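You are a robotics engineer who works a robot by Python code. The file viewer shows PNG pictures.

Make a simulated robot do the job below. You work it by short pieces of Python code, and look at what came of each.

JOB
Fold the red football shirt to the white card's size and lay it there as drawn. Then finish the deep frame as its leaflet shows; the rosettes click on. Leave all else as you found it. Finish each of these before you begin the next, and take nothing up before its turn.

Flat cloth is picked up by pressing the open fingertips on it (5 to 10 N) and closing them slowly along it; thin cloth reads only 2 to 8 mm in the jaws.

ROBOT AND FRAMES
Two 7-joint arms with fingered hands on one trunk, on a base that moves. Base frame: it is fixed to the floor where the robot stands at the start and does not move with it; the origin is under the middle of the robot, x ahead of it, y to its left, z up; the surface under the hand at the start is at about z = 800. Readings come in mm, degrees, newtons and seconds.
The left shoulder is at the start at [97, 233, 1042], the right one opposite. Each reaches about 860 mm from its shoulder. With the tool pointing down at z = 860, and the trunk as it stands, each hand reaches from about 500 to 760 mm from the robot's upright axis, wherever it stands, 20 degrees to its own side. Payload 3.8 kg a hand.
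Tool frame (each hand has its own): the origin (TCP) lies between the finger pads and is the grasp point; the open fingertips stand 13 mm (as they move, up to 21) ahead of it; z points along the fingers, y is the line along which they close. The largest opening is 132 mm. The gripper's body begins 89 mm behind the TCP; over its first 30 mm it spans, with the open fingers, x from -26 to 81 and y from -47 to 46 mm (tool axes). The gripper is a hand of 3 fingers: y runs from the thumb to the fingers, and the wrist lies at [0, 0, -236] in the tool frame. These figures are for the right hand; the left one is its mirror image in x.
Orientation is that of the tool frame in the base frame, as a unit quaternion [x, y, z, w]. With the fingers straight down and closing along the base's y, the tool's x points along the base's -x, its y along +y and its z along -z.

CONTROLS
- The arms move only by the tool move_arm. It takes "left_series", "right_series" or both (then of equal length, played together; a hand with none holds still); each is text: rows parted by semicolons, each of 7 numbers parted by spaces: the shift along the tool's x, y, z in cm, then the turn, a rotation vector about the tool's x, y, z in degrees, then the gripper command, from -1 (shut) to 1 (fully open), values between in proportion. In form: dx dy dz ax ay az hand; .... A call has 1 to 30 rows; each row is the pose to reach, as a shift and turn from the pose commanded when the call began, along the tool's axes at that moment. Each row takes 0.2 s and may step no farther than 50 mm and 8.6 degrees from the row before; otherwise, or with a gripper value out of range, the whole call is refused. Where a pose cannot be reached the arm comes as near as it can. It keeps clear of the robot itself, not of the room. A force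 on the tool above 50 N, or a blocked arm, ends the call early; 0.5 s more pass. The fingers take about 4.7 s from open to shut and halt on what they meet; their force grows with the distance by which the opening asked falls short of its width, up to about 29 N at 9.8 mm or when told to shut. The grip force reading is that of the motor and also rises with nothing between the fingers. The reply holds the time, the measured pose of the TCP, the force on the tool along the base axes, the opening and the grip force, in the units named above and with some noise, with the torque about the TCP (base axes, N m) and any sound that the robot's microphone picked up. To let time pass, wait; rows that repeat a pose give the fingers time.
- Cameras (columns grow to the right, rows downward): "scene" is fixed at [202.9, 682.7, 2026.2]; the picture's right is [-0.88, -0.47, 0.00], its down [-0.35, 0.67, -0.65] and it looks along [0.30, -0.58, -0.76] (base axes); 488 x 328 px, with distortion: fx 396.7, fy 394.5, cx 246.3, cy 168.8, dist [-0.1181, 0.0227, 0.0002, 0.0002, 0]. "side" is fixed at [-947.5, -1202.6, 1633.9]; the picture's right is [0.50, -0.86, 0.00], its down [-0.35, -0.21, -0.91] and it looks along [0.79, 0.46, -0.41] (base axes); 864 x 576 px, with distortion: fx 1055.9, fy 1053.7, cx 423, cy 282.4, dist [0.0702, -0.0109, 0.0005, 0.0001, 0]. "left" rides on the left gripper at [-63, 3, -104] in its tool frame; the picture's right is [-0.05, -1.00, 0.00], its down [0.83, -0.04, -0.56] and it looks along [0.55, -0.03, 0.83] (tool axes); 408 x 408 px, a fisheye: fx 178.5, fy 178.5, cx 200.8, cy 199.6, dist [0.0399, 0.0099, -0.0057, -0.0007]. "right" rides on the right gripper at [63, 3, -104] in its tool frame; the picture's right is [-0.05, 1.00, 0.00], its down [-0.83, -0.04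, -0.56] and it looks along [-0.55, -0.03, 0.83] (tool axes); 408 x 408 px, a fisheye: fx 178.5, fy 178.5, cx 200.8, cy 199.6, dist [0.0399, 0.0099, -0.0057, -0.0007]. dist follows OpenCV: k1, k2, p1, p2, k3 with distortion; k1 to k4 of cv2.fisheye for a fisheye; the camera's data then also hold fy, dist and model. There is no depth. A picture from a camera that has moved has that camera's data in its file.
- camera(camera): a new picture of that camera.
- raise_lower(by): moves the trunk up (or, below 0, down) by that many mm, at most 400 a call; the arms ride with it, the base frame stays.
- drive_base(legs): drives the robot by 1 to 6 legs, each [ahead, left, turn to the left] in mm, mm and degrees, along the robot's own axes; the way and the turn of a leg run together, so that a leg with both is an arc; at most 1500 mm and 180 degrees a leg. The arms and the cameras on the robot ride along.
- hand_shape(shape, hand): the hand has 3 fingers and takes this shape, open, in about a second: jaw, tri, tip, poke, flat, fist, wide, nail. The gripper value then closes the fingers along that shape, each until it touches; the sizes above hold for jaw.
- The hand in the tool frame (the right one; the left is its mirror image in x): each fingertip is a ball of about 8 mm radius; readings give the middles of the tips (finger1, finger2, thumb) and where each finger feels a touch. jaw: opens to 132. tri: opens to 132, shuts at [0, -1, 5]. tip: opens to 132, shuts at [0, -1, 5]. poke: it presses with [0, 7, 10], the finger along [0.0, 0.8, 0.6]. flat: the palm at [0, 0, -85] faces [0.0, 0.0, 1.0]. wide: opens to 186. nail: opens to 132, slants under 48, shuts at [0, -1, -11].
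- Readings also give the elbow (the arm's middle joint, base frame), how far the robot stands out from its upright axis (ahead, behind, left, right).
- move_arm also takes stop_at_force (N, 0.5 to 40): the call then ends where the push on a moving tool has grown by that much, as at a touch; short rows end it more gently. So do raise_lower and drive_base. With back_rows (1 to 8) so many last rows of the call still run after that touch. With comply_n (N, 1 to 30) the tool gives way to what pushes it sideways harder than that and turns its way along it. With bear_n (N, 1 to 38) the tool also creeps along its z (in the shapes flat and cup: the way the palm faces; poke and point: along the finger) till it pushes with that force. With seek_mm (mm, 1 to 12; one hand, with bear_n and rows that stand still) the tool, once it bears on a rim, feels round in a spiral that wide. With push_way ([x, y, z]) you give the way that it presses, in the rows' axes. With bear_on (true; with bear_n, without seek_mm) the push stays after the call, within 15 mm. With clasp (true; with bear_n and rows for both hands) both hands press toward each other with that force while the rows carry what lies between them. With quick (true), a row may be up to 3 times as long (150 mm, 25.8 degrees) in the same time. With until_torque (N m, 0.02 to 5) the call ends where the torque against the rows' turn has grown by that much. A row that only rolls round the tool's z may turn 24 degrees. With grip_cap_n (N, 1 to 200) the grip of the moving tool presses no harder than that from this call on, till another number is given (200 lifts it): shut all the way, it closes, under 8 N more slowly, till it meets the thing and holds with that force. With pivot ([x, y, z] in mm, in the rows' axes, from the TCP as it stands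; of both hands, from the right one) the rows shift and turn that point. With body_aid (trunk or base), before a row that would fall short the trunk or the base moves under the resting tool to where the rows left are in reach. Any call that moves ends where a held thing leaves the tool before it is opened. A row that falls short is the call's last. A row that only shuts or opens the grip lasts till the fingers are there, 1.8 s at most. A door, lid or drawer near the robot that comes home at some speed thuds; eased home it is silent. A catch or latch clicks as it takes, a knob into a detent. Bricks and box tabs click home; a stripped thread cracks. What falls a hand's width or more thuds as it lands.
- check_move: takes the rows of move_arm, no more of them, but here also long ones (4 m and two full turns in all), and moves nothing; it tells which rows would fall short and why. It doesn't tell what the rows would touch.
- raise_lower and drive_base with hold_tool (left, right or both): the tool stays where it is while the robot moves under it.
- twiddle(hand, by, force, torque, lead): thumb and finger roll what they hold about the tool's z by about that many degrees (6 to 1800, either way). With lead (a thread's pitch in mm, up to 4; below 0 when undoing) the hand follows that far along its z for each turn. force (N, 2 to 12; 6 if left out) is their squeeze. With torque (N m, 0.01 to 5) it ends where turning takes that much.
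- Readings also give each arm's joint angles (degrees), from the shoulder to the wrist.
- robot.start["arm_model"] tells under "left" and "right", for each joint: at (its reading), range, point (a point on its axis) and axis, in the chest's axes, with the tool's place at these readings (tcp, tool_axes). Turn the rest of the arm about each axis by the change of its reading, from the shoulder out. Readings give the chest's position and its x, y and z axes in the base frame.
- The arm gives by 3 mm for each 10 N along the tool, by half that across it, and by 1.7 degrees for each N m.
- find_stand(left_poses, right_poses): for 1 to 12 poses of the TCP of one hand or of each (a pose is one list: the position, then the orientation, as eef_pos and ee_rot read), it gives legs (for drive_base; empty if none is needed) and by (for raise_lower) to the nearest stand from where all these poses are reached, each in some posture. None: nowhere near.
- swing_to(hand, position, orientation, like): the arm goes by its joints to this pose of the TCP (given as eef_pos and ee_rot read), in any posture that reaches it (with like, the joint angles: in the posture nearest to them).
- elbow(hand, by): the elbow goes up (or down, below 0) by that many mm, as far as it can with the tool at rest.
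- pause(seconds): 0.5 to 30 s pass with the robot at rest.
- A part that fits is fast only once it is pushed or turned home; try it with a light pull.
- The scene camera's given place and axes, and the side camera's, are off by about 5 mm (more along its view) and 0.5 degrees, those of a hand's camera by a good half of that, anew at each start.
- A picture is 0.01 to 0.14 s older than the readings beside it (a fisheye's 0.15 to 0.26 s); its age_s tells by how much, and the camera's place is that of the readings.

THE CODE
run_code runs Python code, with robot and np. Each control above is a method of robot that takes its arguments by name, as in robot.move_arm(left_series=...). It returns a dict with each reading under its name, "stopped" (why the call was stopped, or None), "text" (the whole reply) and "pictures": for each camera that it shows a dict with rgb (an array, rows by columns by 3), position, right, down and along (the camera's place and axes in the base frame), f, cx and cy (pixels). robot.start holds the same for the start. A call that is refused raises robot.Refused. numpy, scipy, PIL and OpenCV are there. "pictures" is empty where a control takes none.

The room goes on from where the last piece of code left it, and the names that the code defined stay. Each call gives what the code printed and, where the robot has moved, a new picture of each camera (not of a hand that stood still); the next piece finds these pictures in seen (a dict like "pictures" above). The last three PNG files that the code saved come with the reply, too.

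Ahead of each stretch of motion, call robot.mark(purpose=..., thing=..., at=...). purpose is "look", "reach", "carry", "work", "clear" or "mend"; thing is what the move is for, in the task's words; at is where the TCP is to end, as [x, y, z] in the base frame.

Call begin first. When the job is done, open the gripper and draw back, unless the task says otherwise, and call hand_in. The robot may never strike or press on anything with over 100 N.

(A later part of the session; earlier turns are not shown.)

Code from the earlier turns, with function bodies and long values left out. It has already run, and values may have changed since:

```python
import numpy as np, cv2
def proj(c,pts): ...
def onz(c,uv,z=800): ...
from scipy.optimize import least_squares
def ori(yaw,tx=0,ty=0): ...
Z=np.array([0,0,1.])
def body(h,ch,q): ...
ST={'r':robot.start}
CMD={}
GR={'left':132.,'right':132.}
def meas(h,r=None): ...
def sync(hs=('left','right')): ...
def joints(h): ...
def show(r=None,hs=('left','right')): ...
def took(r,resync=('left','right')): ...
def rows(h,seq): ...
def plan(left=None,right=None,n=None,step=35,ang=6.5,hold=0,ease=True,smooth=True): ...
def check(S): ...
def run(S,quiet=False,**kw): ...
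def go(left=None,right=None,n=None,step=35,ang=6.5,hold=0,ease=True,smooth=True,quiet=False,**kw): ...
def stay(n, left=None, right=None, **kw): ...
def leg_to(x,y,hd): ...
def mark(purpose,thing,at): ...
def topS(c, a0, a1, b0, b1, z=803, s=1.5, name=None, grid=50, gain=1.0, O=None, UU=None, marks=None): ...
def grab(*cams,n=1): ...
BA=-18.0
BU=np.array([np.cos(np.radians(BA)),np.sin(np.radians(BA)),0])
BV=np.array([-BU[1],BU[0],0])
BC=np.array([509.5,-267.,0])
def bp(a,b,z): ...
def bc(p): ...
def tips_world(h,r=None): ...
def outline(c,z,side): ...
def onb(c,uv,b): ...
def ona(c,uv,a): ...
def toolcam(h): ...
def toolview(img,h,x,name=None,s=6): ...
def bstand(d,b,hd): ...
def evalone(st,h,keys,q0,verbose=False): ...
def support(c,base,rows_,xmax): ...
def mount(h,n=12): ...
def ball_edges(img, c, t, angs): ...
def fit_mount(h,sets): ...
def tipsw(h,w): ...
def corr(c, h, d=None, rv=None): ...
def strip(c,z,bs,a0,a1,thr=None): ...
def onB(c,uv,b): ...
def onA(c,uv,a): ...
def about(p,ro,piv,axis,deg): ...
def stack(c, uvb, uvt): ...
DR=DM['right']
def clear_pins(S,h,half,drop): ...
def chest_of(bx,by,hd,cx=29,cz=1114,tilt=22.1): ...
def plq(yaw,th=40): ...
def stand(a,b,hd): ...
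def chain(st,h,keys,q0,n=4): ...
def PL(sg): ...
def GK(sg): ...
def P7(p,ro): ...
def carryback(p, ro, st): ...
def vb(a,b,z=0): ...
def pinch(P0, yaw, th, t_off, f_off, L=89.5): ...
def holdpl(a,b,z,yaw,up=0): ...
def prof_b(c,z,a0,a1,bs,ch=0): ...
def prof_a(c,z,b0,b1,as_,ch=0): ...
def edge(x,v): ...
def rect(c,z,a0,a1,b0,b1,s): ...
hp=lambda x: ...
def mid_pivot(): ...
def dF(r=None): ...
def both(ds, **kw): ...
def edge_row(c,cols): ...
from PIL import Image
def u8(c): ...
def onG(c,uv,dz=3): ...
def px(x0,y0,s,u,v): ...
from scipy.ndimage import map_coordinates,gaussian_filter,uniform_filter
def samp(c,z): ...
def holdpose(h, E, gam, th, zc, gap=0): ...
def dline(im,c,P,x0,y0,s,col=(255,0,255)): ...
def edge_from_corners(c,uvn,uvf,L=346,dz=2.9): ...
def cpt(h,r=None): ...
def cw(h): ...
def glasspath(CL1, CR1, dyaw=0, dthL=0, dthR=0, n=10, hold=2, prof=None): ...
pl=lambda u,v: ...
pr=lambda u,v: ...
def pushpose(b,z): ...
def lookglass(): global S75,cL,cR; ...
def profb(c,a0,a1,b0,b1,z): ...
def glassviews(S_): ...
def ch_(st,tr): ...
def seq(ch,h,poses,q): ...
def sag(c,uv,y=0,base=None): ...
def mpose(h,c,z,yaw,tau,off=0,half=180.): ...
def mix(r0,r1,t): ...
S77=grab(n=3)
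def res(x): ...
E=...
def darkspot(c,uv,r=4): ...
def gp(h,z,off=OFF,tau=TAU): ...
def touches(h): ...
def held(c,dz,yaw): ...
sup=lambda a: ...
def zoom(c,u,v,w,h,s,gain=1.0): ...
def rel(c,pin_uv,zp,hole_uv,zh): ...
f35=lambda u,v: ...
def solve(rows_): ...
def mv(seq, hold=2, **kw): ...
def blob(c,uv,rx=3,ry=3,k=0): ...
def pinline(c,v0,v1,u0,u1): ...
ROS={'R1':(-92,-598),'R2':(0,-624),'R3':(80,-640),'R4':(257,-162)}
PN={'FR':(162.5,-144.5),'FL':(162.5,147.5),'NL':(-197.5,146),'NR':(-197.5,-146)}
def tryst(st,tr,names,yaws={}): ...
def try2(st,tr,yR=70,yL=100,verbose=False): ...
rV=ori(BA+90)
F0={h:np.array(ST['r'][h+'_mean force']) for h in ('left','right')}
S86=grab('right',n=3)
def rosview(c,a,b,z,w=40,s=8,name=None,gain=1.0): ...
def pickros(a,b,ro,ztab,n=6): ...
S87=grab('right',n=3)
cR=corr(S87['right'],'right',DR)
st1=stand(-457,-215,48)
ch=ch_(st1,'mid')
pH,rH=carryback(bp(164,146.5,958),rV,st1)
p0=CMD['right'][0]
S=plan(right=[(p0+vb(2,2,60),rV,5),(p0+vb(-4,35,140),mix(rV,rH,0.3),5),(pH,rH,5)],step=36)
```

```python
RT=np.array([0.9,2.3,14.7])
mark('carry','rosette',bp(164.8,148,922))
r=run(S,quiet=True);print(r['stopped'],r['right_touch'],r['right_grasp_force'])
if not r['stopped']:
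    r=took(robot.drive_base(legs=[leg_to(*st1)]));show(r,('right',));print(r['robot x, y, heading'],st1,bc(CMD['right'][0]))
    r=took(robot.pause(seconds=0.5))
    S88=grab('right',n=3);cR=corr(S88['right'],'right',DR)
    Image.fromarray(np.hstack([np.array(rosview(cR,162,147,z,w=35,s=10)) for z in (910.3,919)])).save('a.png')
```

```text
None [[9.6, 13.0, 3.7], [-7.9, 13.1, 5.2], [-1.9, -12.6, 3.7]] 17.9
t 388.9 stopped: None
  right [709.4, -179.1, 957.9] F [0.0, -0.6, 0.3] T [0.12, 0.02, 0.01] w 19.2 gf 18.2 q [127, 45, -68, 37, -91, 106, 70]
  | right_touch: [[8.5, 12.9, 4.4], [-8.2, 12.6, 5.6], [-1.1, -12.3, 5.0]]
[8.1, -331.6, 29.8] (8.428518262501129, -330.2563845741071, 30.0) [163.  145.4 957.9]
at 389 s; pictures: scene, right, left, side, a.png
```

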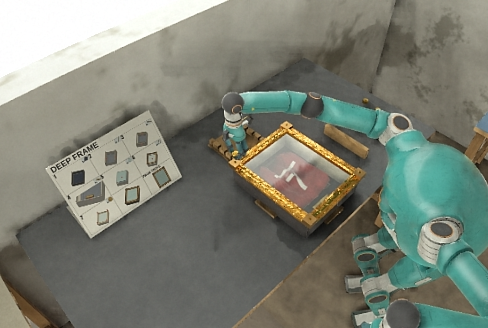

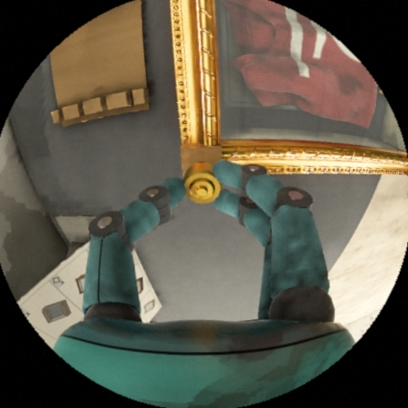

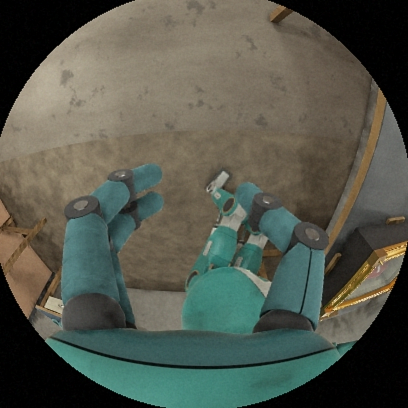

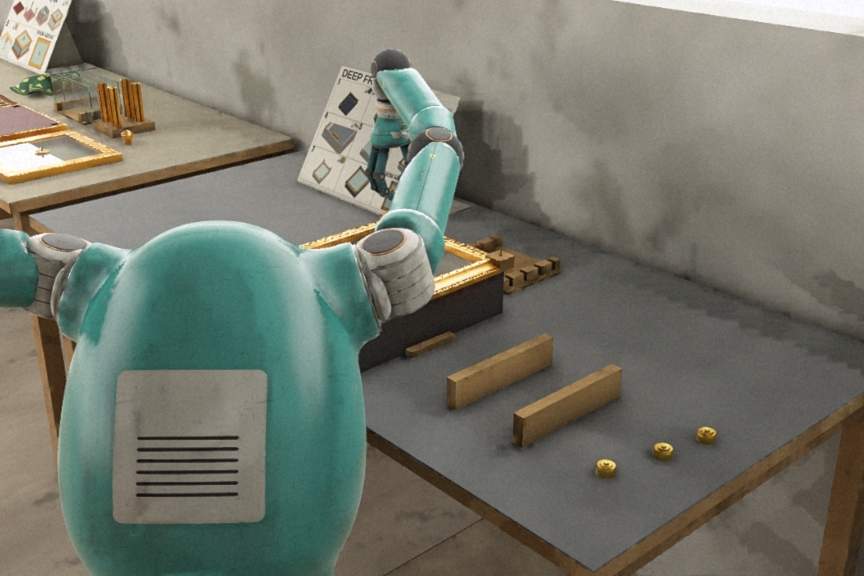

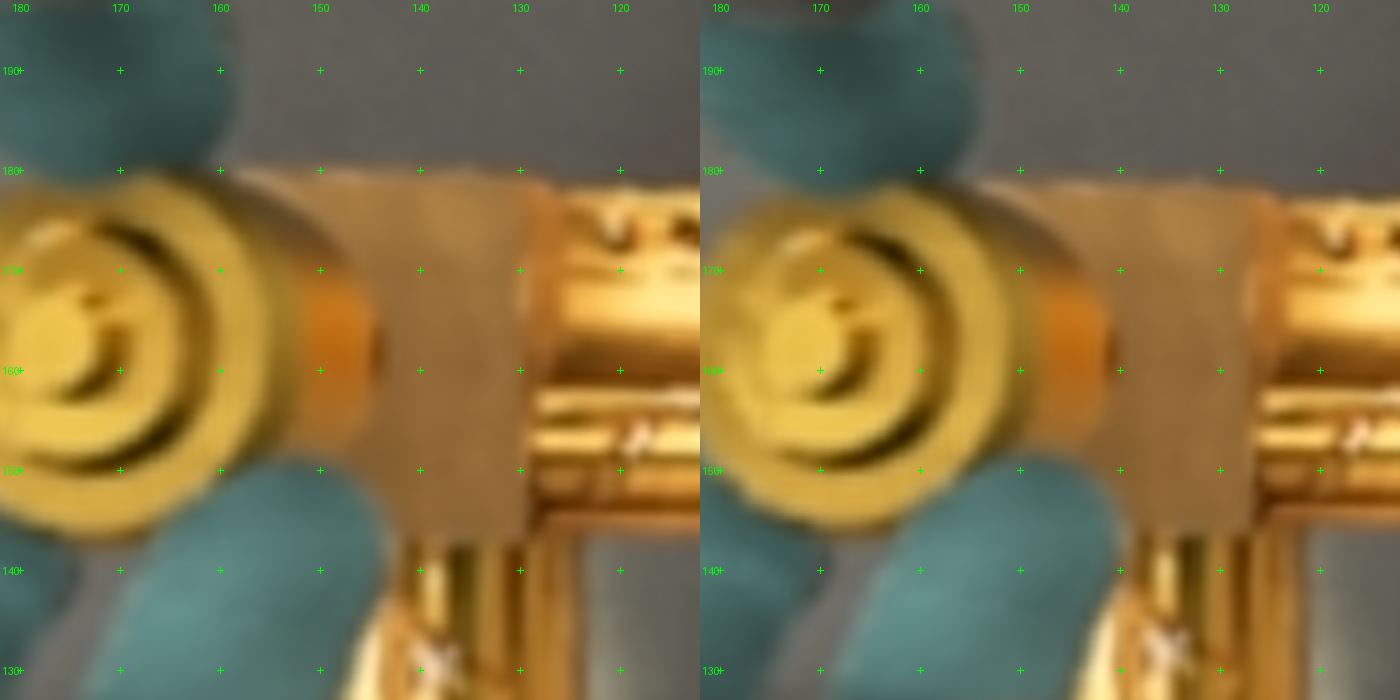

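```python
def lowerros(a,b,ro,zblk,n=4):
    global F0
    p=bp(a,b,zblk)-ro.apply(RT)
    go(right=[(p+Z*14,ro,GR['right'])],n=n,hold=2,quiet=True);F0['right']=np.array(ST['r']['right_mean force'])
    r=run({'right':[(p+Z*z,ro,GR['right']) for z in (12,10.3,8.8,7.3,5.8,4.3,2.8,1.3,0,-1)]},stop_at_force=3);dF();print('above seat',round(meas('right')[0][2]-p[2],1))
    return p
pS=lowerros(162.1,148.0,rV,910.3)
```

```text
t 393.1 stopped: None
  right [712.2, -176.0, 924.6] F [-0.2, -0.3, 2.3] T [0.1, -0.04, 0.01] w 19.2 gf 18.3 q [124, 46, -68, 41, -91, 103, 71]
  | right_touch: [[8.9, 13.4, 3.8], [-8.1, 13.2, 4.4], [-0.9, -12.1, 4.7]]
  | right joints allow a turn about the tool's z of: [100.0, -240.0]
   left [-609.7  364.4  965.1] dF [ 0.2 -0.1 -0.1] T [-0.05  0.   -0.01]
   right [164.7 149.2 924.6] dF [-0.7  0.1  1.9] T [ 0.11 -0.01  0.01]
above seat -0.4
at 393 s; pictures: scene, right, side
```

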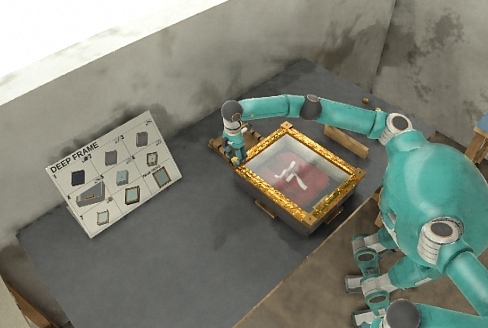

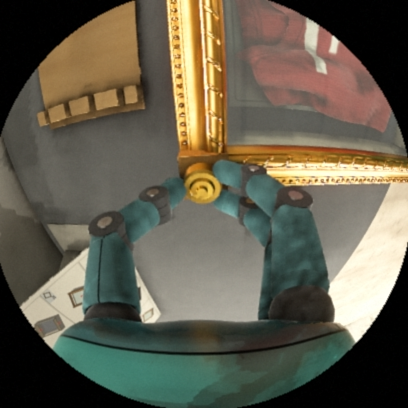

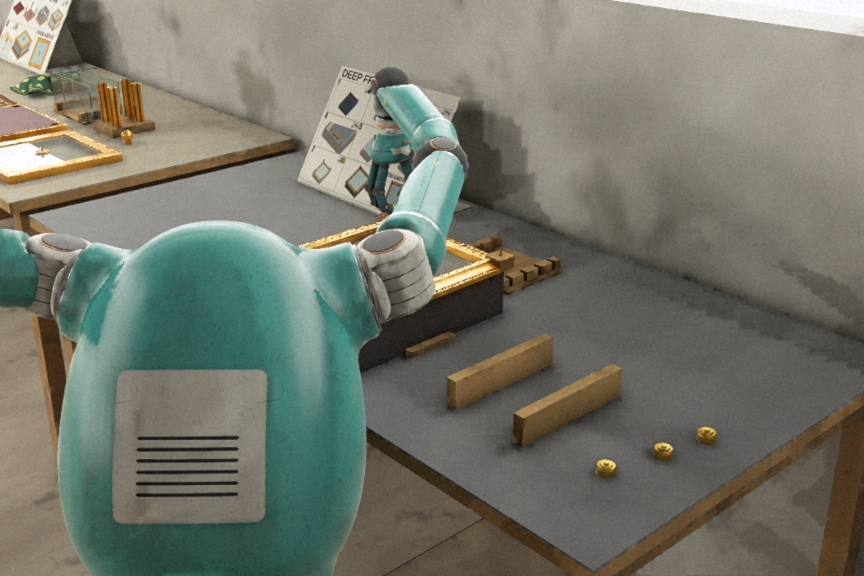

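```python
mark('work','rosette',CMD['right'][0]-Z*2)
r=stay(7,right=GR['right'],bear_n=20);dF();print(r['right_fingertips'])
```

```text
t 394.6 stopped: None
  right [711.3, -175.7, 921.3] F [1.0, 0.1, 19.0] T [0.07, 0.15, -0.04] w 20.0 gf 25.7 q [123, 46, -68, 41, -91, 102, 72]
  | left_mean force: [0.09, 0.32, -0.15]
  | right_mean force: [0.92, -0.19, 14.63]
  | right_touch: [[9.7, 12.9, 6.8], [-8.6, 13.4, 4.2], [-1.3, -12.0, 2.6]]
  | right joints allow a turn about the tool's z of: [100.0, -240.0]
  | heard: snap
   left [-610.7  363.9  965.1] dF [ 0.2 -0.1 -0.1] T [-0.06  0.01 -0.01]
   right [163.7 149.2 921.3] dF [ 0.4  0.6 14.3] T [ 0.02  0.16 -0.04]
[[12.4, 16.1, 4.3], [-11.8, 16.1, 3.5], [-0.1, -17.5, 4.5]]
at 395 s; pictures: scene, right, side
```

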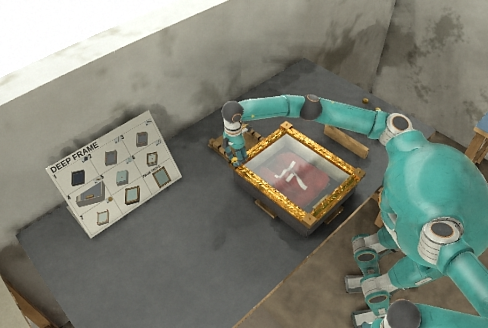

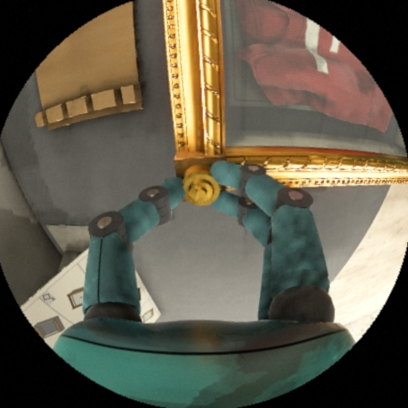

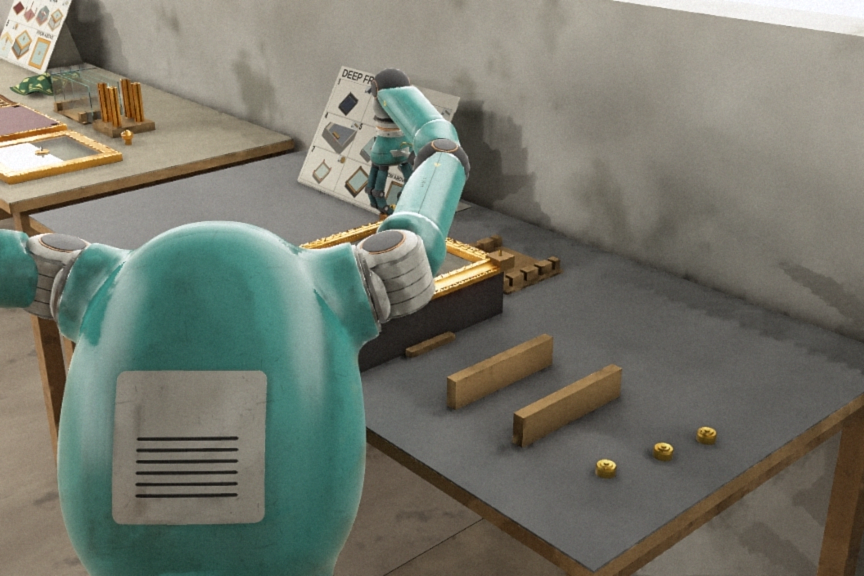

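```python
p0,r0=CMD['right']
r=run({'right':[(p0+Z*z,r0,GR['right']) for z in (1.2,2,2,2)]});dF()
```

```text
t 395.5 stopped: None
  right [711.3, -175.7, 921.3] F [0.7, 0.1, 17.2] T [0.09, 0.13, -0.04] w 20.0 gf 26.4 q [123, 46, -68, 41, -91, 103, 72]
  | left_mean force: [0.1, 0.36, -0.13]
  | right_mean force: [0.71, 0.09, 17.11]
  | right_touch: [[9.5, 12.7, 7.2], [-8.7, 12.8, 4.5], [-1.2, -11.3, 3.7]]
  | right joints allow a turn about the tool's z of: [100.0, -240.0]
   left [-610.7  364.   965.3] dF [ 0.2 -0.  -0.1] T [-0.05  0.   -0.01]
   right [163.7 149.2 921.3] dF [ 0.1  0.8 16.8] T [ 0.05  0.15 -0.04]
at 396 s; pictures: scene, side
```

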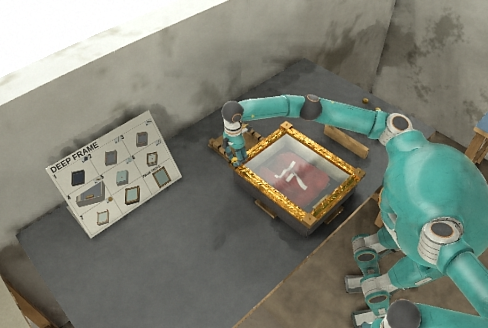

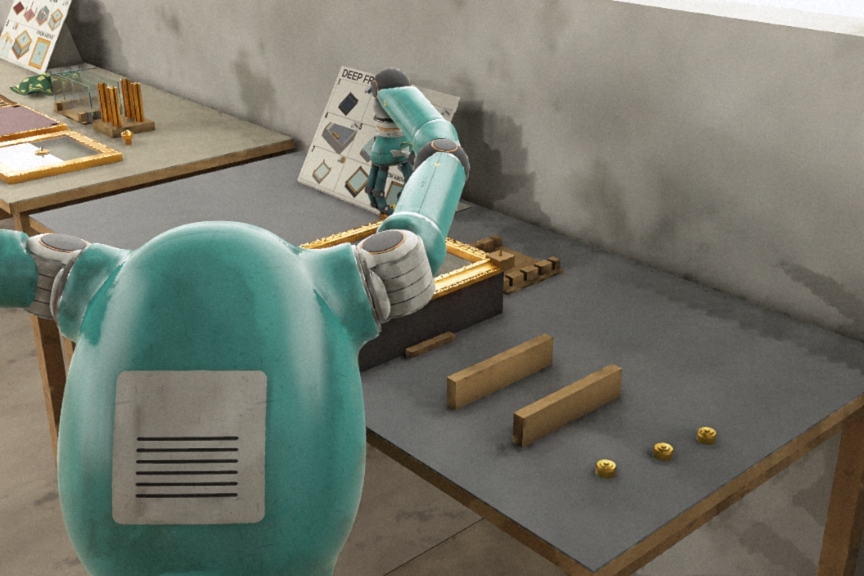

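```python
def raise_aim(d,n=3):
    p0,r0=CMD['right'];r=robot.move_arm(right_series=rows('right',[(p0+Z*d*t,r0,GR['right']) for t in list(np.arange(1,n+1)/n)+[1,1]]));ST['r']=r;CMD['right']=(meas('right')[0],r0)
    f=r['right_mean force'][2]-F0['right'][2];print('z',r['right_eef_pos'][2],'Fz',round(f,1),r['stopped'],[l for l in r['text'].split('\n') if 'heard' in l],r.get('right_touch'));return f
f=raise_aim(6)
```

```text
z 921.8 Fz 6.3 None [] [[9.8, 13.4, 6.0], [-7.9, 13.4, 4.3], [-1.7, -11.3, 3.1]]
at 397 s; pictures: scene, side
```

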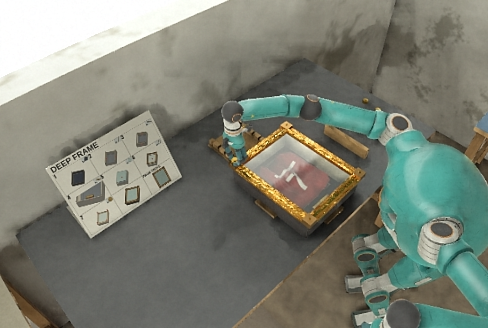

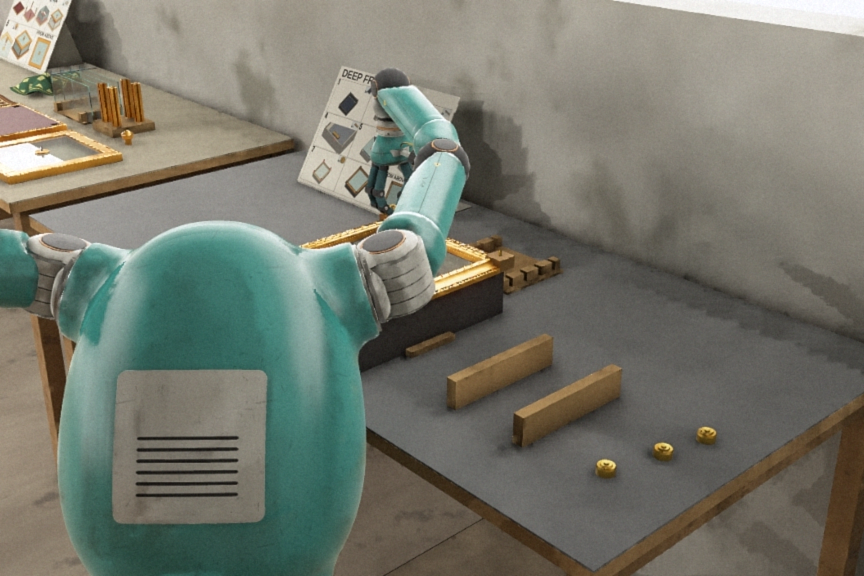

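```python
f=raise_aim(5.5)
```

```text
z 922.5 Fz -3.4 None [] [[10.0, 13.0, 4.5], [-8.9, 13.2, 3.9], [0.3, -11.7, 2.6]]
at 398 s; pictures: scene, side
```

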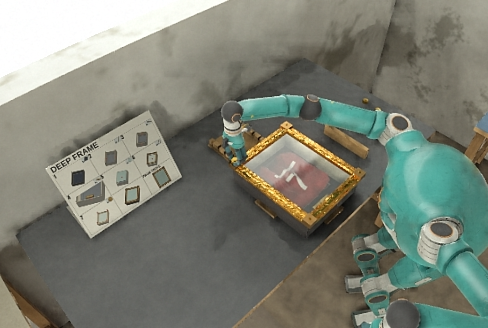

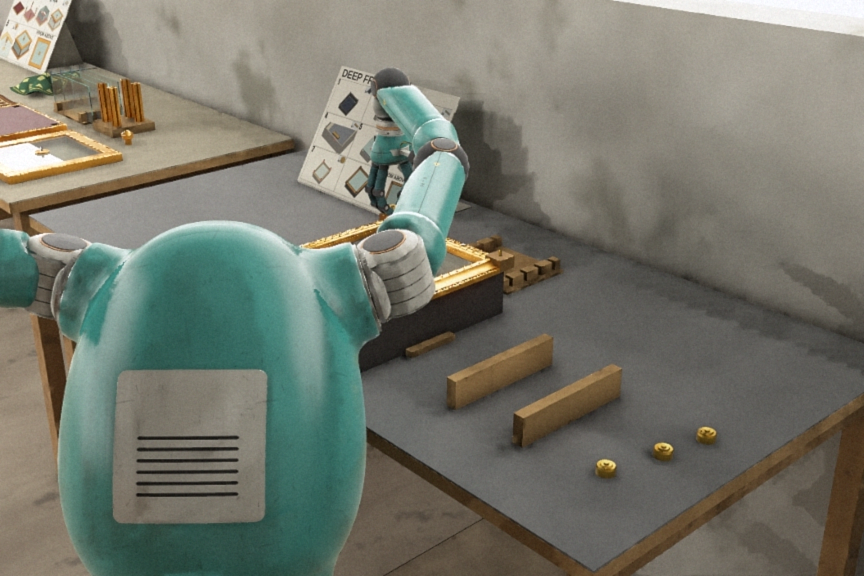

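```python
c=corr(S77['right'],'right',DR);print('R3,R2 from earlier view',[bc(onz(c,((u-816)/2-.5,v/2-.5),812)) for u,v in ((953,238),(937,141))])
def torso_gap(ch,p):
    # distance of a point from the fitted torso
    return np.linalg.norm(E[::7]@ch[1].T+ch[0]-p,axis=1).min()
for a0,b0,hd in ((-478,-195,7),(-490,-185,9),(-470,-190,5),(-490,-170,6)):
    ch=ch_(stand(a0,b0,hd),'mid');print(a0,b0,hd)
    for k,yw in (('R3',45),('FR',90),('R2',45),('NL',90),('R1',45),('NR',90)):
        a,b=({**ROS,**PN})[k]
        o=seq(ch,'right',[(bp(a,b,z),ori(BA+yw)) for z in ((880,812) if k[0]=='R' else (955,922))],[120,60,-80,70,-75,85,60])
        bd=body('right',ch,o[1][0]);print('  ',k,np.round(o[0][0]).astype(int).tolist(),np.round(o[1][0]).astype(int).tolist(),'e %.0f'%max(o[0][1],o[1][1]),'gap hand',round(torso_gap(ch,bd[3]+Z*110)),'forearm',round(min(torso_gap(ch,bd[1]*t+bd[2]*(1-t)) for t in (0,.3,.6,1))))
```

```text
R3,R2 from earlier view [array([  78.5, -638.8,  812. ]), array([ 4.000e-01, -6.216e+02,  8.120e+02])]
-478 -195 7
   R3 [111, 102, -80, 86, -76, 90, 62] [102, 101, -80, 88, -77, 80, 62] e 0 gap hand 527 forearm 394
   FR [137, 30, -86, 42, -72, 98, 49] [135, 31, -89, 46, -71, 94, 51] e 0 gap hand 475 forearm 313
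   R2 [107, 116, -76, 107, -74, 87, 69] [96, 114, -77, 109, -76, 75, 70] e 0 gap hand 453 forearm 389
   NL [154, -11, -74, 43, -67, 96, 95] [151, -11, -76, 47, -68, 92, 97] e 0 gap hand 264 forearm 167
   R1 [106, 130, -75, 127, -71, 83, 75] [95, 128, -79, 130, -77, 69, 76] e 0 gap hand 366 forearm 357
   NR [144, 43, -71, 124, -60, 87, 121] [141, 42, -74, 127, -65, 84, 123] e 0 gap hand 121 forearm 169
-490 -185 9
   R3 [110, 104, -80, 83, -76, 90, 59] [100, 103, -80, 85, -76, 79, 59] e 0 gap hand 541 forearm 394
   FR [137, 34, -87, 43, -72, 98, 48] [134, 35, -89, 48, -72, 94, 50] e 0 gap hand 486 forearm 324
   R2 [105, 118, -77, 104, -73, 86, 66] [95, 116, -78, 106, -75, 74, 66] e 0 gap hand 467 forearm 388
   NL [152, -5, -75, 50, -67, 95, 98] [149, -5, -77, 54, -68, 91, 100] e 0 gap hand 266 forearm 190
   R1 [105, 133, -76, 125, -70, 82, 71] [94, 130, -81, 127, -76, 68, 73] e 0 gap hand 380 forearm 361
   NR [143, 48, -71, 126, -60, 87, 120] [140, 47, -74, 129, -65, 84, 122] e 0 gap hand 131 forearm 178
-470 -190 5
   R3 [112, 100, -80, 86, -76, 90, 62] [103, 99, -80, 88, -77, 80, 62] e 0 gap hand 524 forearm 395
   FR [138, 28, -86, 42, -72, 98, 49] [136, 30, -88, 47, -71, 94, 51] e 0 gap hand 467 forearm 309
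   R2 [108, 114, -76, 107, -74, 87, 69] [97, 112, -77, 109, -77, 75, 70] e 0 gap hand 451 forearm 390
   NL [155, -12, -73, 44, -66, 95, 96] [152, -12, -75, 48, -68, 92, 98] e 0 gap hand 255 forearm 161
   R1 [106, 128, -75, 127, -71, 83, 75] [95, 126, -78, 130, -77, 69, 76] e 0 gap hand 365 forearm 357
   NR [145, 42, -70, 124, -60, 86, 121] [142, 40, -73, 127, -65, 84, 123] e 0 gap hand 113 forearm 162
-490 -170 6
   R3 [112, 99, -81, 78, -77, 91, 56] [103, 98, -81, 80, -76, 81, 57] e 0 gap hand 552 forearm 395
   FR [137, 30, -86, 39, -73, 99, 45] [135, 32, -89, 44, -72, 95, 47] e 0 gap hand 486 forearm 314
   R2 [107, 113, -77, 100, -74, 87, 64] [97, 112, -78, 102, -76, 76, 65] e 0 gap hand 479 forearm 390
   NL [152, -5, -74, 53, -67, 94, 98] [149, -5, -76, 56, -68, 91, 100] e 0 gap hand 255 forearm 188
   R1 [105, 128, -76, 122, -71, 83, 70] [94, 126, -79, 124, -76, 69, 71] e 0 gap hand 392 forearm 369
   NR [143, 47, -71, 126, -60, 87, 117] [140, 46, -74, 129, -65, 84, 119] e 0 gap hand 130 forearm 176
at 398 s; pictures: none, as the robot has not moved
```

```python
st2=stand(-490,-180,8);bx,by,bh=ST['r']['robot x, y, heading']
def letgo():
    p0,r0=CMD['right'];r=robot.move_arm(right_series=rows('right',[(p0-Z*1.6,r0,g) for g in (42,42,42)]));took(r,('right',));GR['right']=42;print('open',r['right_grip_width'],r['right_eef_pos'],r['right_ft_force'])
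mark('clear','rosette',CMD['right'][0]+Z*40)
letgo()
pH,rH=carryback(bp(79.5,-639,950),rV,st2);print(bc(pH))
p0,r0=CMD['right']
S=plan(right=[(p0+Z*42,r0,42),((p0+pH)/2*[1,1,0]+Z*968,mix(r0,rH,0.5),42),(pH+Z*15,rH,42)],step=40)
print([bc(b[0]).tolist() for b in S['right']]);r=check(S)
go1={'right':S['right'][:2]}
```

```text
open 41.8 [711.8, -175.8, 922.8] [-0.2, -0.7, 0.8]
[ 274.5 -204.3  950. ]
[[164.2, 149.3, 939.9], [164.2, 149.3, 964.8], [168.1, 136.9, 966.1], [178.0, 105.2, 967.0], [191.3, 62.3, 967.6], [205.7, 16.2, 967.9], [218.5, -24.8, 968.0], [229.4, -59.7, 967.9], [240.3, -94.5, 967.6], [251.1, -129.4, 967.0], [262.0, -164.2, 966.2], [270.5, -191.6, 965.4], [274.5, -204.3, 965.0]]
check: every row is in reach
right fingertips at the last pose, as now bent (base frame): [[687.0, -569.0, 959.0], [678.0, -547.0, 959.0], [736.0, -536.0, 960.0]]
at 399 s; pictures: scene, right, side
```

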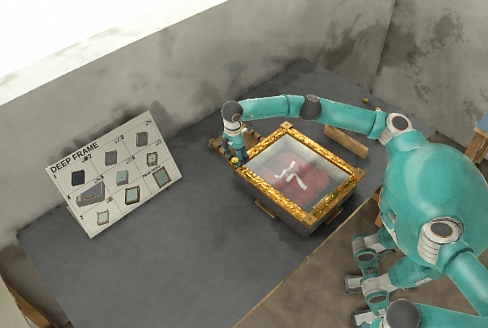

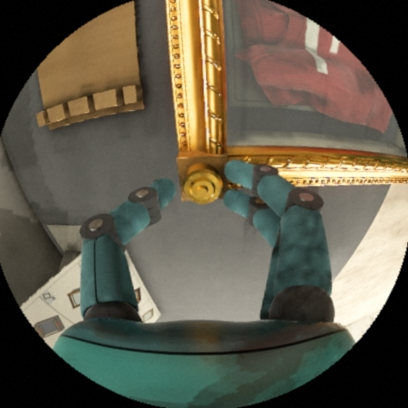

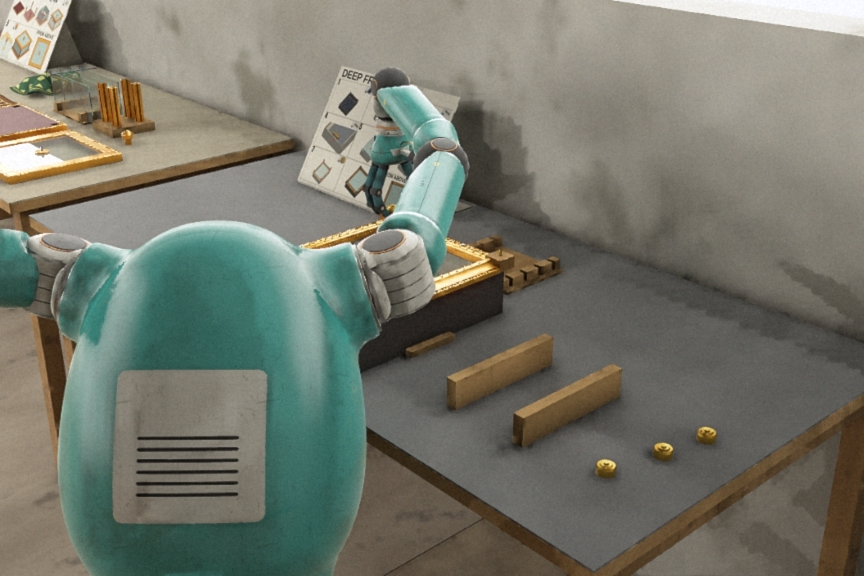

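```python
pH,rH=carryback(bp(79.5,-639,880),rV,st2)
S=plan(right=[(p0+Z*42,r0,42),(bp(235,-20,962),mix(r0,rH,0.5),42),(pH,rH,42)],step=40)
print([bc(b[0]).tolist() for b in S['right']]);r=check(S)
if 'every row' in r['text']:
    mark('reach','rosette',bp(79.5,-639,811))
    r=run(S,quiet=True)
    if not r['stopped']:
        r=took(robot.drive_base(legs=[leg_to(*st2)]));show(r,('right',));print(r['robot x, y, heading'],st2,bc(CMD['right'][0]),bc(CMD['left'][0]))
        r=took(robot.pause(seconds=0.5))
        S89=grab('right',n=3);cR=corr(S89['right'],'right',DR)
        Image.fromarray(np.hstack([np.array(rosview(cR,79,-639,z,w=30,s=10)) for z in (795,810.5)])).save('a.png')
```

```text
[[164.2, 149.3, 939.4], [164.2, 149.3, 964.7], [168.9, 139.0, 964.7], [181.7, 110.7, 964.4], [198.8, 71.6, 963.9], [216.8, 28.8, 963.2], [231.8, -10.5, 962.3], [242.1, -42.7, 959.7], [250.9, -74.4, 951.7], [258.5, -105.9, 939.0], [264.9, -137.3, 922.7], [270.1, -168.5, 903.7], [273.3, -193.0, 887.6], [274.5, -204.3, 880.0]]
check: every row is in reach
right fingertips at the last pose, as now bent (base frame): [[687.0, -569.0, 874.0], [678.0, -546.0, 874.0], [736.0, -536.0, 875.0]]
t 404.4 stopped: None
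  right [384.4, -902.6, 879.3] F [-0.1, -0.6, 0.8] T [0.11, -0.02, 0.01] w 42.4 gf 0.1 q [101, 102, -70, 81, -77, 91, 12]
[-16.8, -286.1, -9.8] (-12.140751972115758, -286.7718456894034, -10.0) [  77.4 -643.1  879.3] [-234.5  361.8  965. ]
at 405 s; pictures: scene, right, left, side, a.png
```

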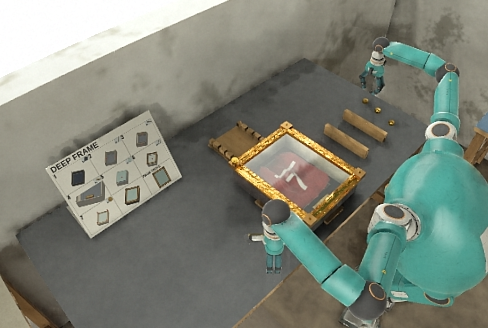

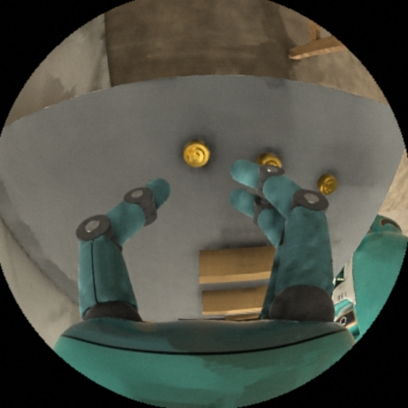

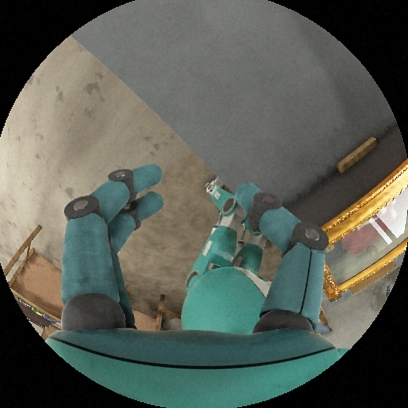

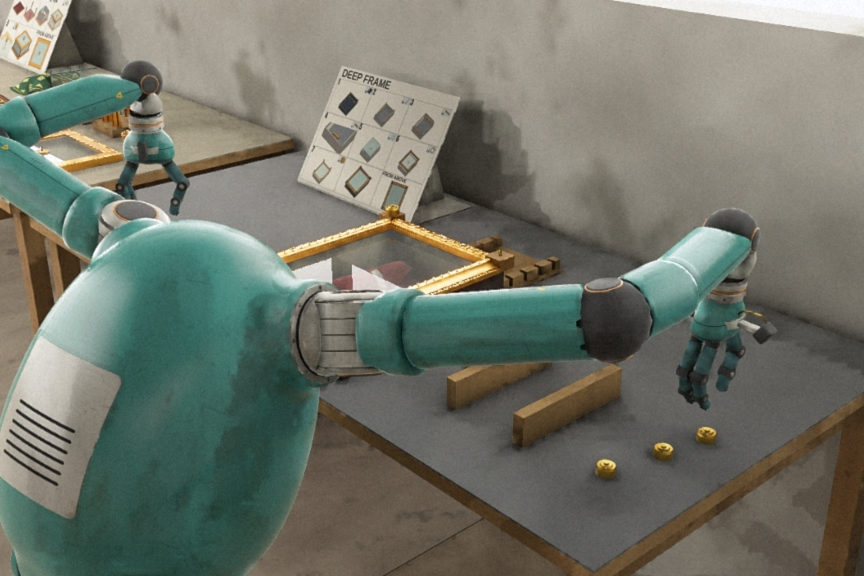

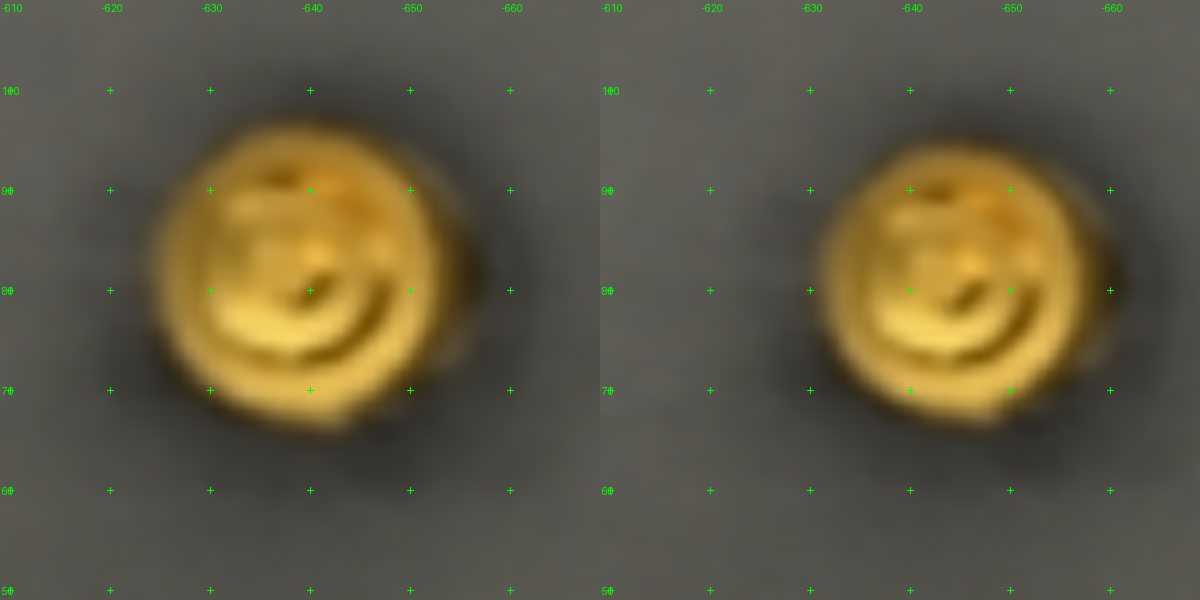

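```python
def findros(c,a,b,z):
    g=np.arange(-26,26.01,0.25);A,B=np.meshgrid(a+g,b+g,indexing='ij')
    uv=np.asarray(proj(c,(BC+A[...,None]*BU+B[...,None]*BV+z*Z).reshape(-1,3)));im=np.asarray(c['rgb'],float)
    y=map_coordinates(im[...,0]-im[...,2],[uv[:,1],uv[:,0]],order=3).reshape(A.shape);m=y>45
    ca,cb=A[m].mean(),B[m].mean();v=np.array([ca,cb])-bc(c['position'])[:2];a0=np.arctan2(v[1],v[0]);P=[]
    for t in a0+np.radians(np.arange(-85,86,5)):
        rr=np.arange(6,22,0.1);pa,pb=ca+rr*np.cos(t),cb+rr*np.sin(t);w=map_coordinates(y,[(pa-a+26)*4,(pb-b+26)*4],order=1,mode='nearest')
        th=0.5*(np.median(w[:40])+np.median(w[-25:]));k=np.where(w>th)[0].max();P.append((pa[k],pb[k]))
    P=np.array(P);f=least_squares(lambda x:np.hypot(P[:,0]-x[0],P[:,1]-x[1])-13.1,[ca,cb],loss='soft_l1',f_scale=0.3);return f.x
def pickros(a,b,ro,ztab,n=6):
    p=bp(a,b,ztab+18)-ro.apply([0.7,2.0,0])
    r=go(right=[(p,ro,40)],n=n,quiet=True)
    run({'right':[(p,ro,40)]*4},bear_n=3,quiet=True);print('down',bc(meas('right')[0]),touches('right'),ST['r']['right_ft_force'])
    run({'right':[(CMD['right'][0],CMD['right'][1],5)]*4},bear_n=2,grip_cap_n=26,quiet=True);show(ST['r'],('right',))
    print(touches('right'),ST['r']['right_fingertips'])
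x=findros(cR,79,-641,810.5);print(x)
pickros(*x,rV,796)
S90=grab('right',n=3);cR=corr(S90['right'],'right',DR);tc=bc(meas('right')[0])
Image.fromarray(np.hstack([np.array(rosview(cR,tc[0],tc[1],tc[2]+dz,w=25,s=12)) for dz in (-14.7,1)])).save('a.png');print(tc)
```

```text
[  80.64459078 -644.87197295]
down [  82.6 -643.9  811.6] [None, None, None] [-0.1, -0.7, 0.7]
t 409.8 stopped: None
  right [389.1, -904.9, 810.5] F [0.1, -0.9, 2.6] T [0.08, -0.01, 0.0] w 20.4 gf 26.1 q [94, 100, -72, 81, -77, 80, 12]
  | left_mean force: [0.37, 0.29, -0.14]
  | right_mean force: [0.13, -0.64, 2.37]
  | right_touch: [[8.7, 12.4, 3.6], [-7.3, 13.2, 6.0], [-0.5, -10.5, 2.6]]
  | right joints allow a turn about the tool's z of: [160.0, -180.0]
[array([  70.2, -652.5,  806.9]), array([  69.4, -636.5,  804.5]), array([  93.1, -643.4,  807.9])] [[11.0, 17.3, 5.4], [-12.8, 18.7, 5.6], [-0.3, -16.0, 2.2]]
[  82.6 -643.9  810.5]
at 410 s; pictures: scene, right, side, a.png
```

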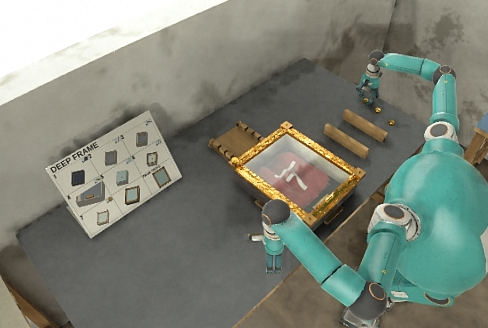

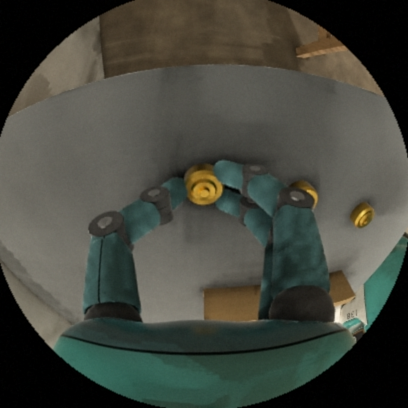

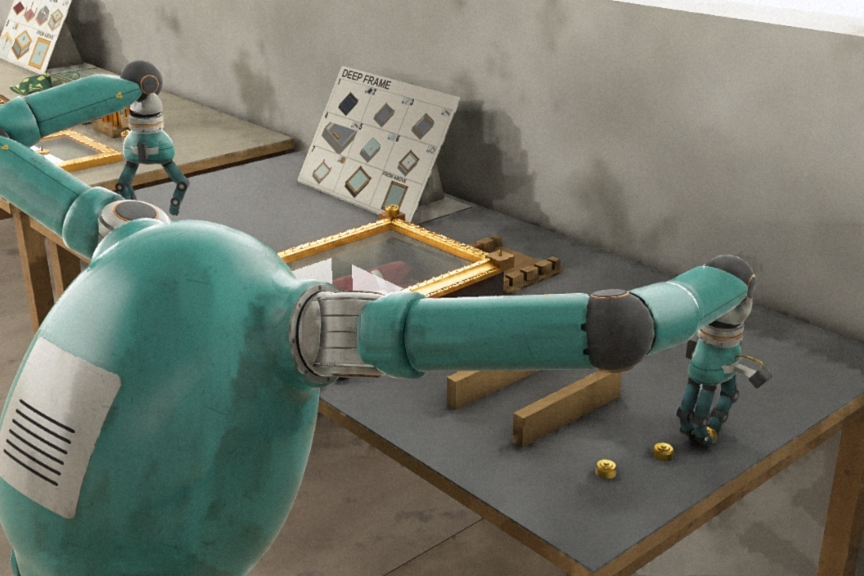

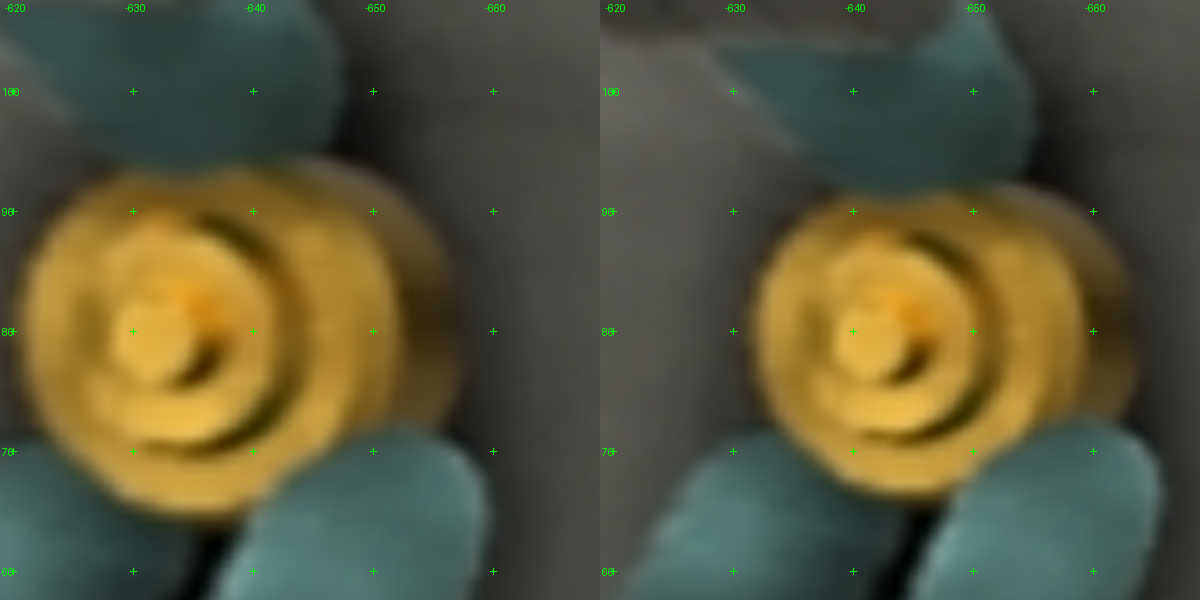

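```python
RT=np.array([0.5,2.8,14.7]);sync(('right',));p0=CMD['right'][0]
pH=bp(162,-144,949)-rV.apply(RT)
S=plan(right=[(p0+vb(2,6,50),rV,5),(bp(135,-380,948),rV,5),(pH,rV,5)],step=42,hold=3)
print([bc(b[0]).tolist() for b in S['right']]);r=check(S)
def blockview(a,b,z):
    global cR
    c=grab('right',n=3)['right'];cR=corr(c,'right',DR)
    Image.fromarray(np.hstack([np.array(rosview(cR,a,b,z,w=35,s=12,gain=1.1))])).save('a.png')
if 'every row' in r['text']:
    mark('carry','rosette',pH-Z*40);run(S);blockview(162,-144,909)
```

```text
[[82.9, -643.2, 826.8], [84.3, -638.7, 857.5], [87.7, -625.6, 878.3], [93.6, -599.0, 896.1], [101.2, -562.3, 911.3], [109.9, -518.9, 923.9], [118.8, -472.5, 934.1], [127.1, -426.5, 941.9], [134.3, -384.5, 947.5], [140.2, -346.3, 951.6], [145.7, -307.7, 955.4], [150.9, -268.7, 958.7], [155.7, -229.3, 961.2], [160.1, -189.6, 963.0], [163.4, -158.1, 963.6], [164.8, -143.5, 963.7], [164.8, -143.5, 963.7], [164.8, -143.5, 963.7], [164.8, -143.5, 963.7]]
check: every row is in reach
right fingertips at the last pose, as now bent (base frame): [[600.0, -460.0, 957.0], [607.0, -437.0, 957.0], [637.0, -459.0, 959.0]]
t 413.7 stopped: None
  right [619.8, -453.8, 962.3] F [-0.2, -0.6, 0.3] T [0.12, -0.04, 0.01] w 20.4 gf 25.8 q [133, 31, -74, 40, -84, 104, 47]
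  | left_mean force: [0.38, 0.22, -0.21]
  | right_mean force: [0.03, -0.48, 0.48]
  | right_touch: [[9.4, 12.6, 3.2], [-8.1, 14.3, 5.2], [-0.8, -11.2, 3.1]]
  | right joints allow a turn about the tool's z of: [120.0, -210.0]
at 414 s; pictures: scene, right, side, a.png
```

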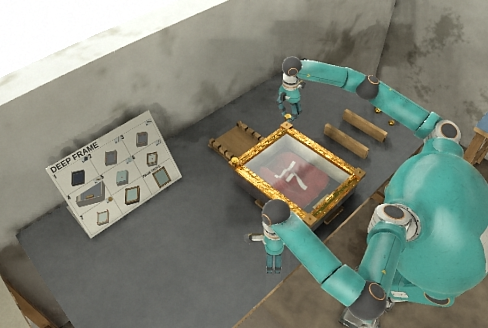

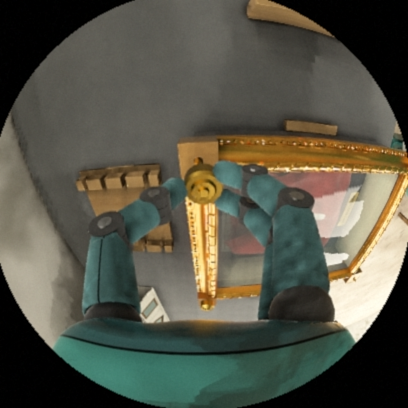

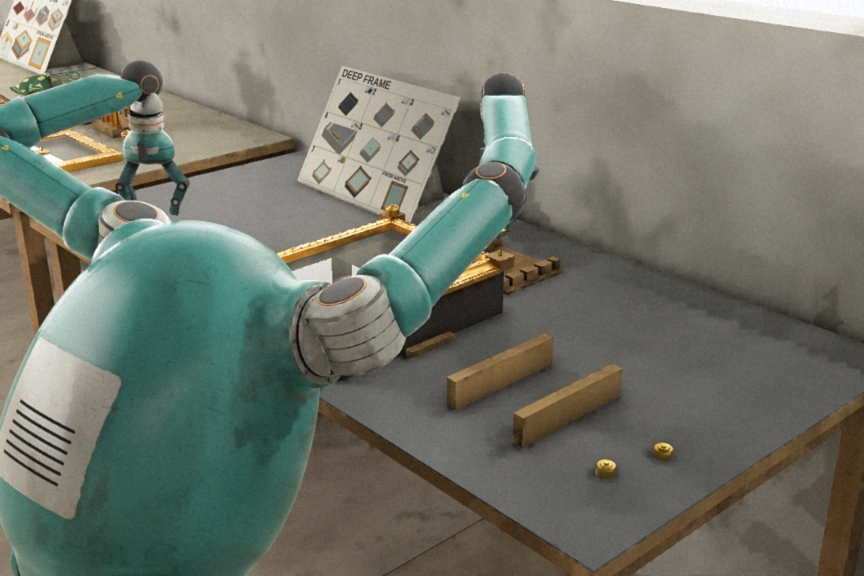

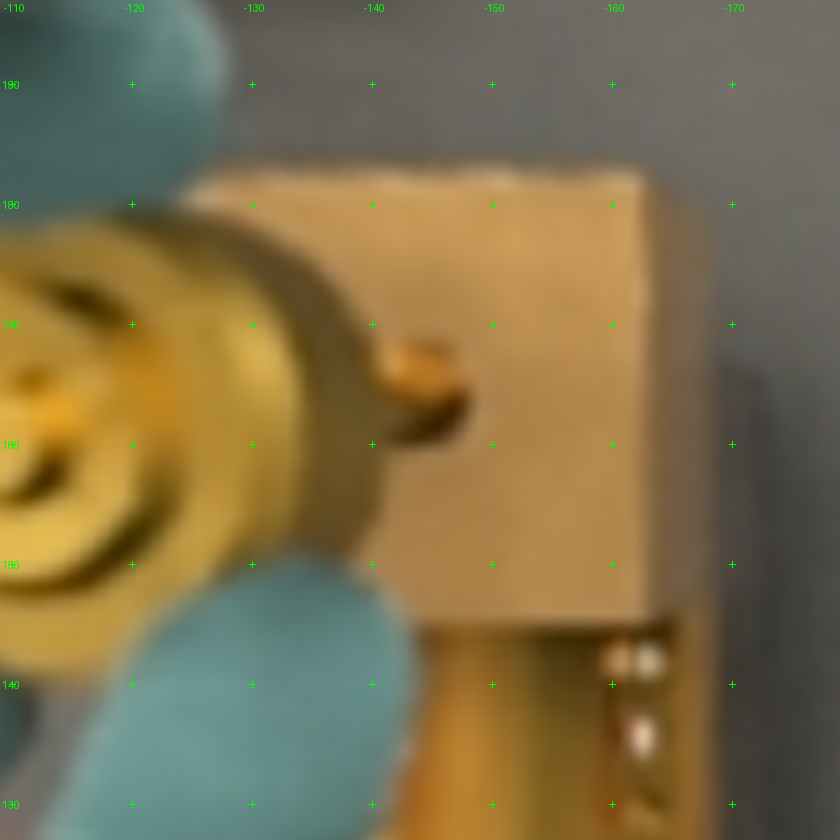

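```python
sync(('right',))
def lowerros(a,b,ro,zblk,n=4):
    global F0
    p=bp(a,b,zblk)-ro.apply(RT)
    go(right=[(p+Z*15,ro,GR['right'])],n=n,quiet=True);F0['right']=np.array(ST['r']['right_ft_force'])
    r=run({'right':[(p+Z*z,ro,GR['right']) for z in (12.5,10.5,8.5,6.5,4.5,3,1.5,0,-1.2,-2)]},stop_at_force=3,quiet=True);print(r['stopped'],bc(r['right_eef_pos']),'dF',np.round((np.array(r['right_ft_force'])-F0['right'])@np.array([BU,BV,Z]).T,1),'above seat',round(meas('right')[0][2]-p[2],1),r['right_touch'])
    return p
pS=lowerros(165.6,-144.3,rV,909.5)
```

```text
** ended off plan
stopped in row 6 (right hand): the force on the tool changed by as much as was asked; the commanded pose now lies on the row's line, as far along as the tool got [ 168.4 -143.4  931.9] dF [-0.6  0.1  0. ] above seat 7.7 [[9.1, 13.3, 2.9], [-7.9, 13.2, 5.0], [-1.5, -10.5, 3.7]]
at 417 s; pictures: scene, right, side
```

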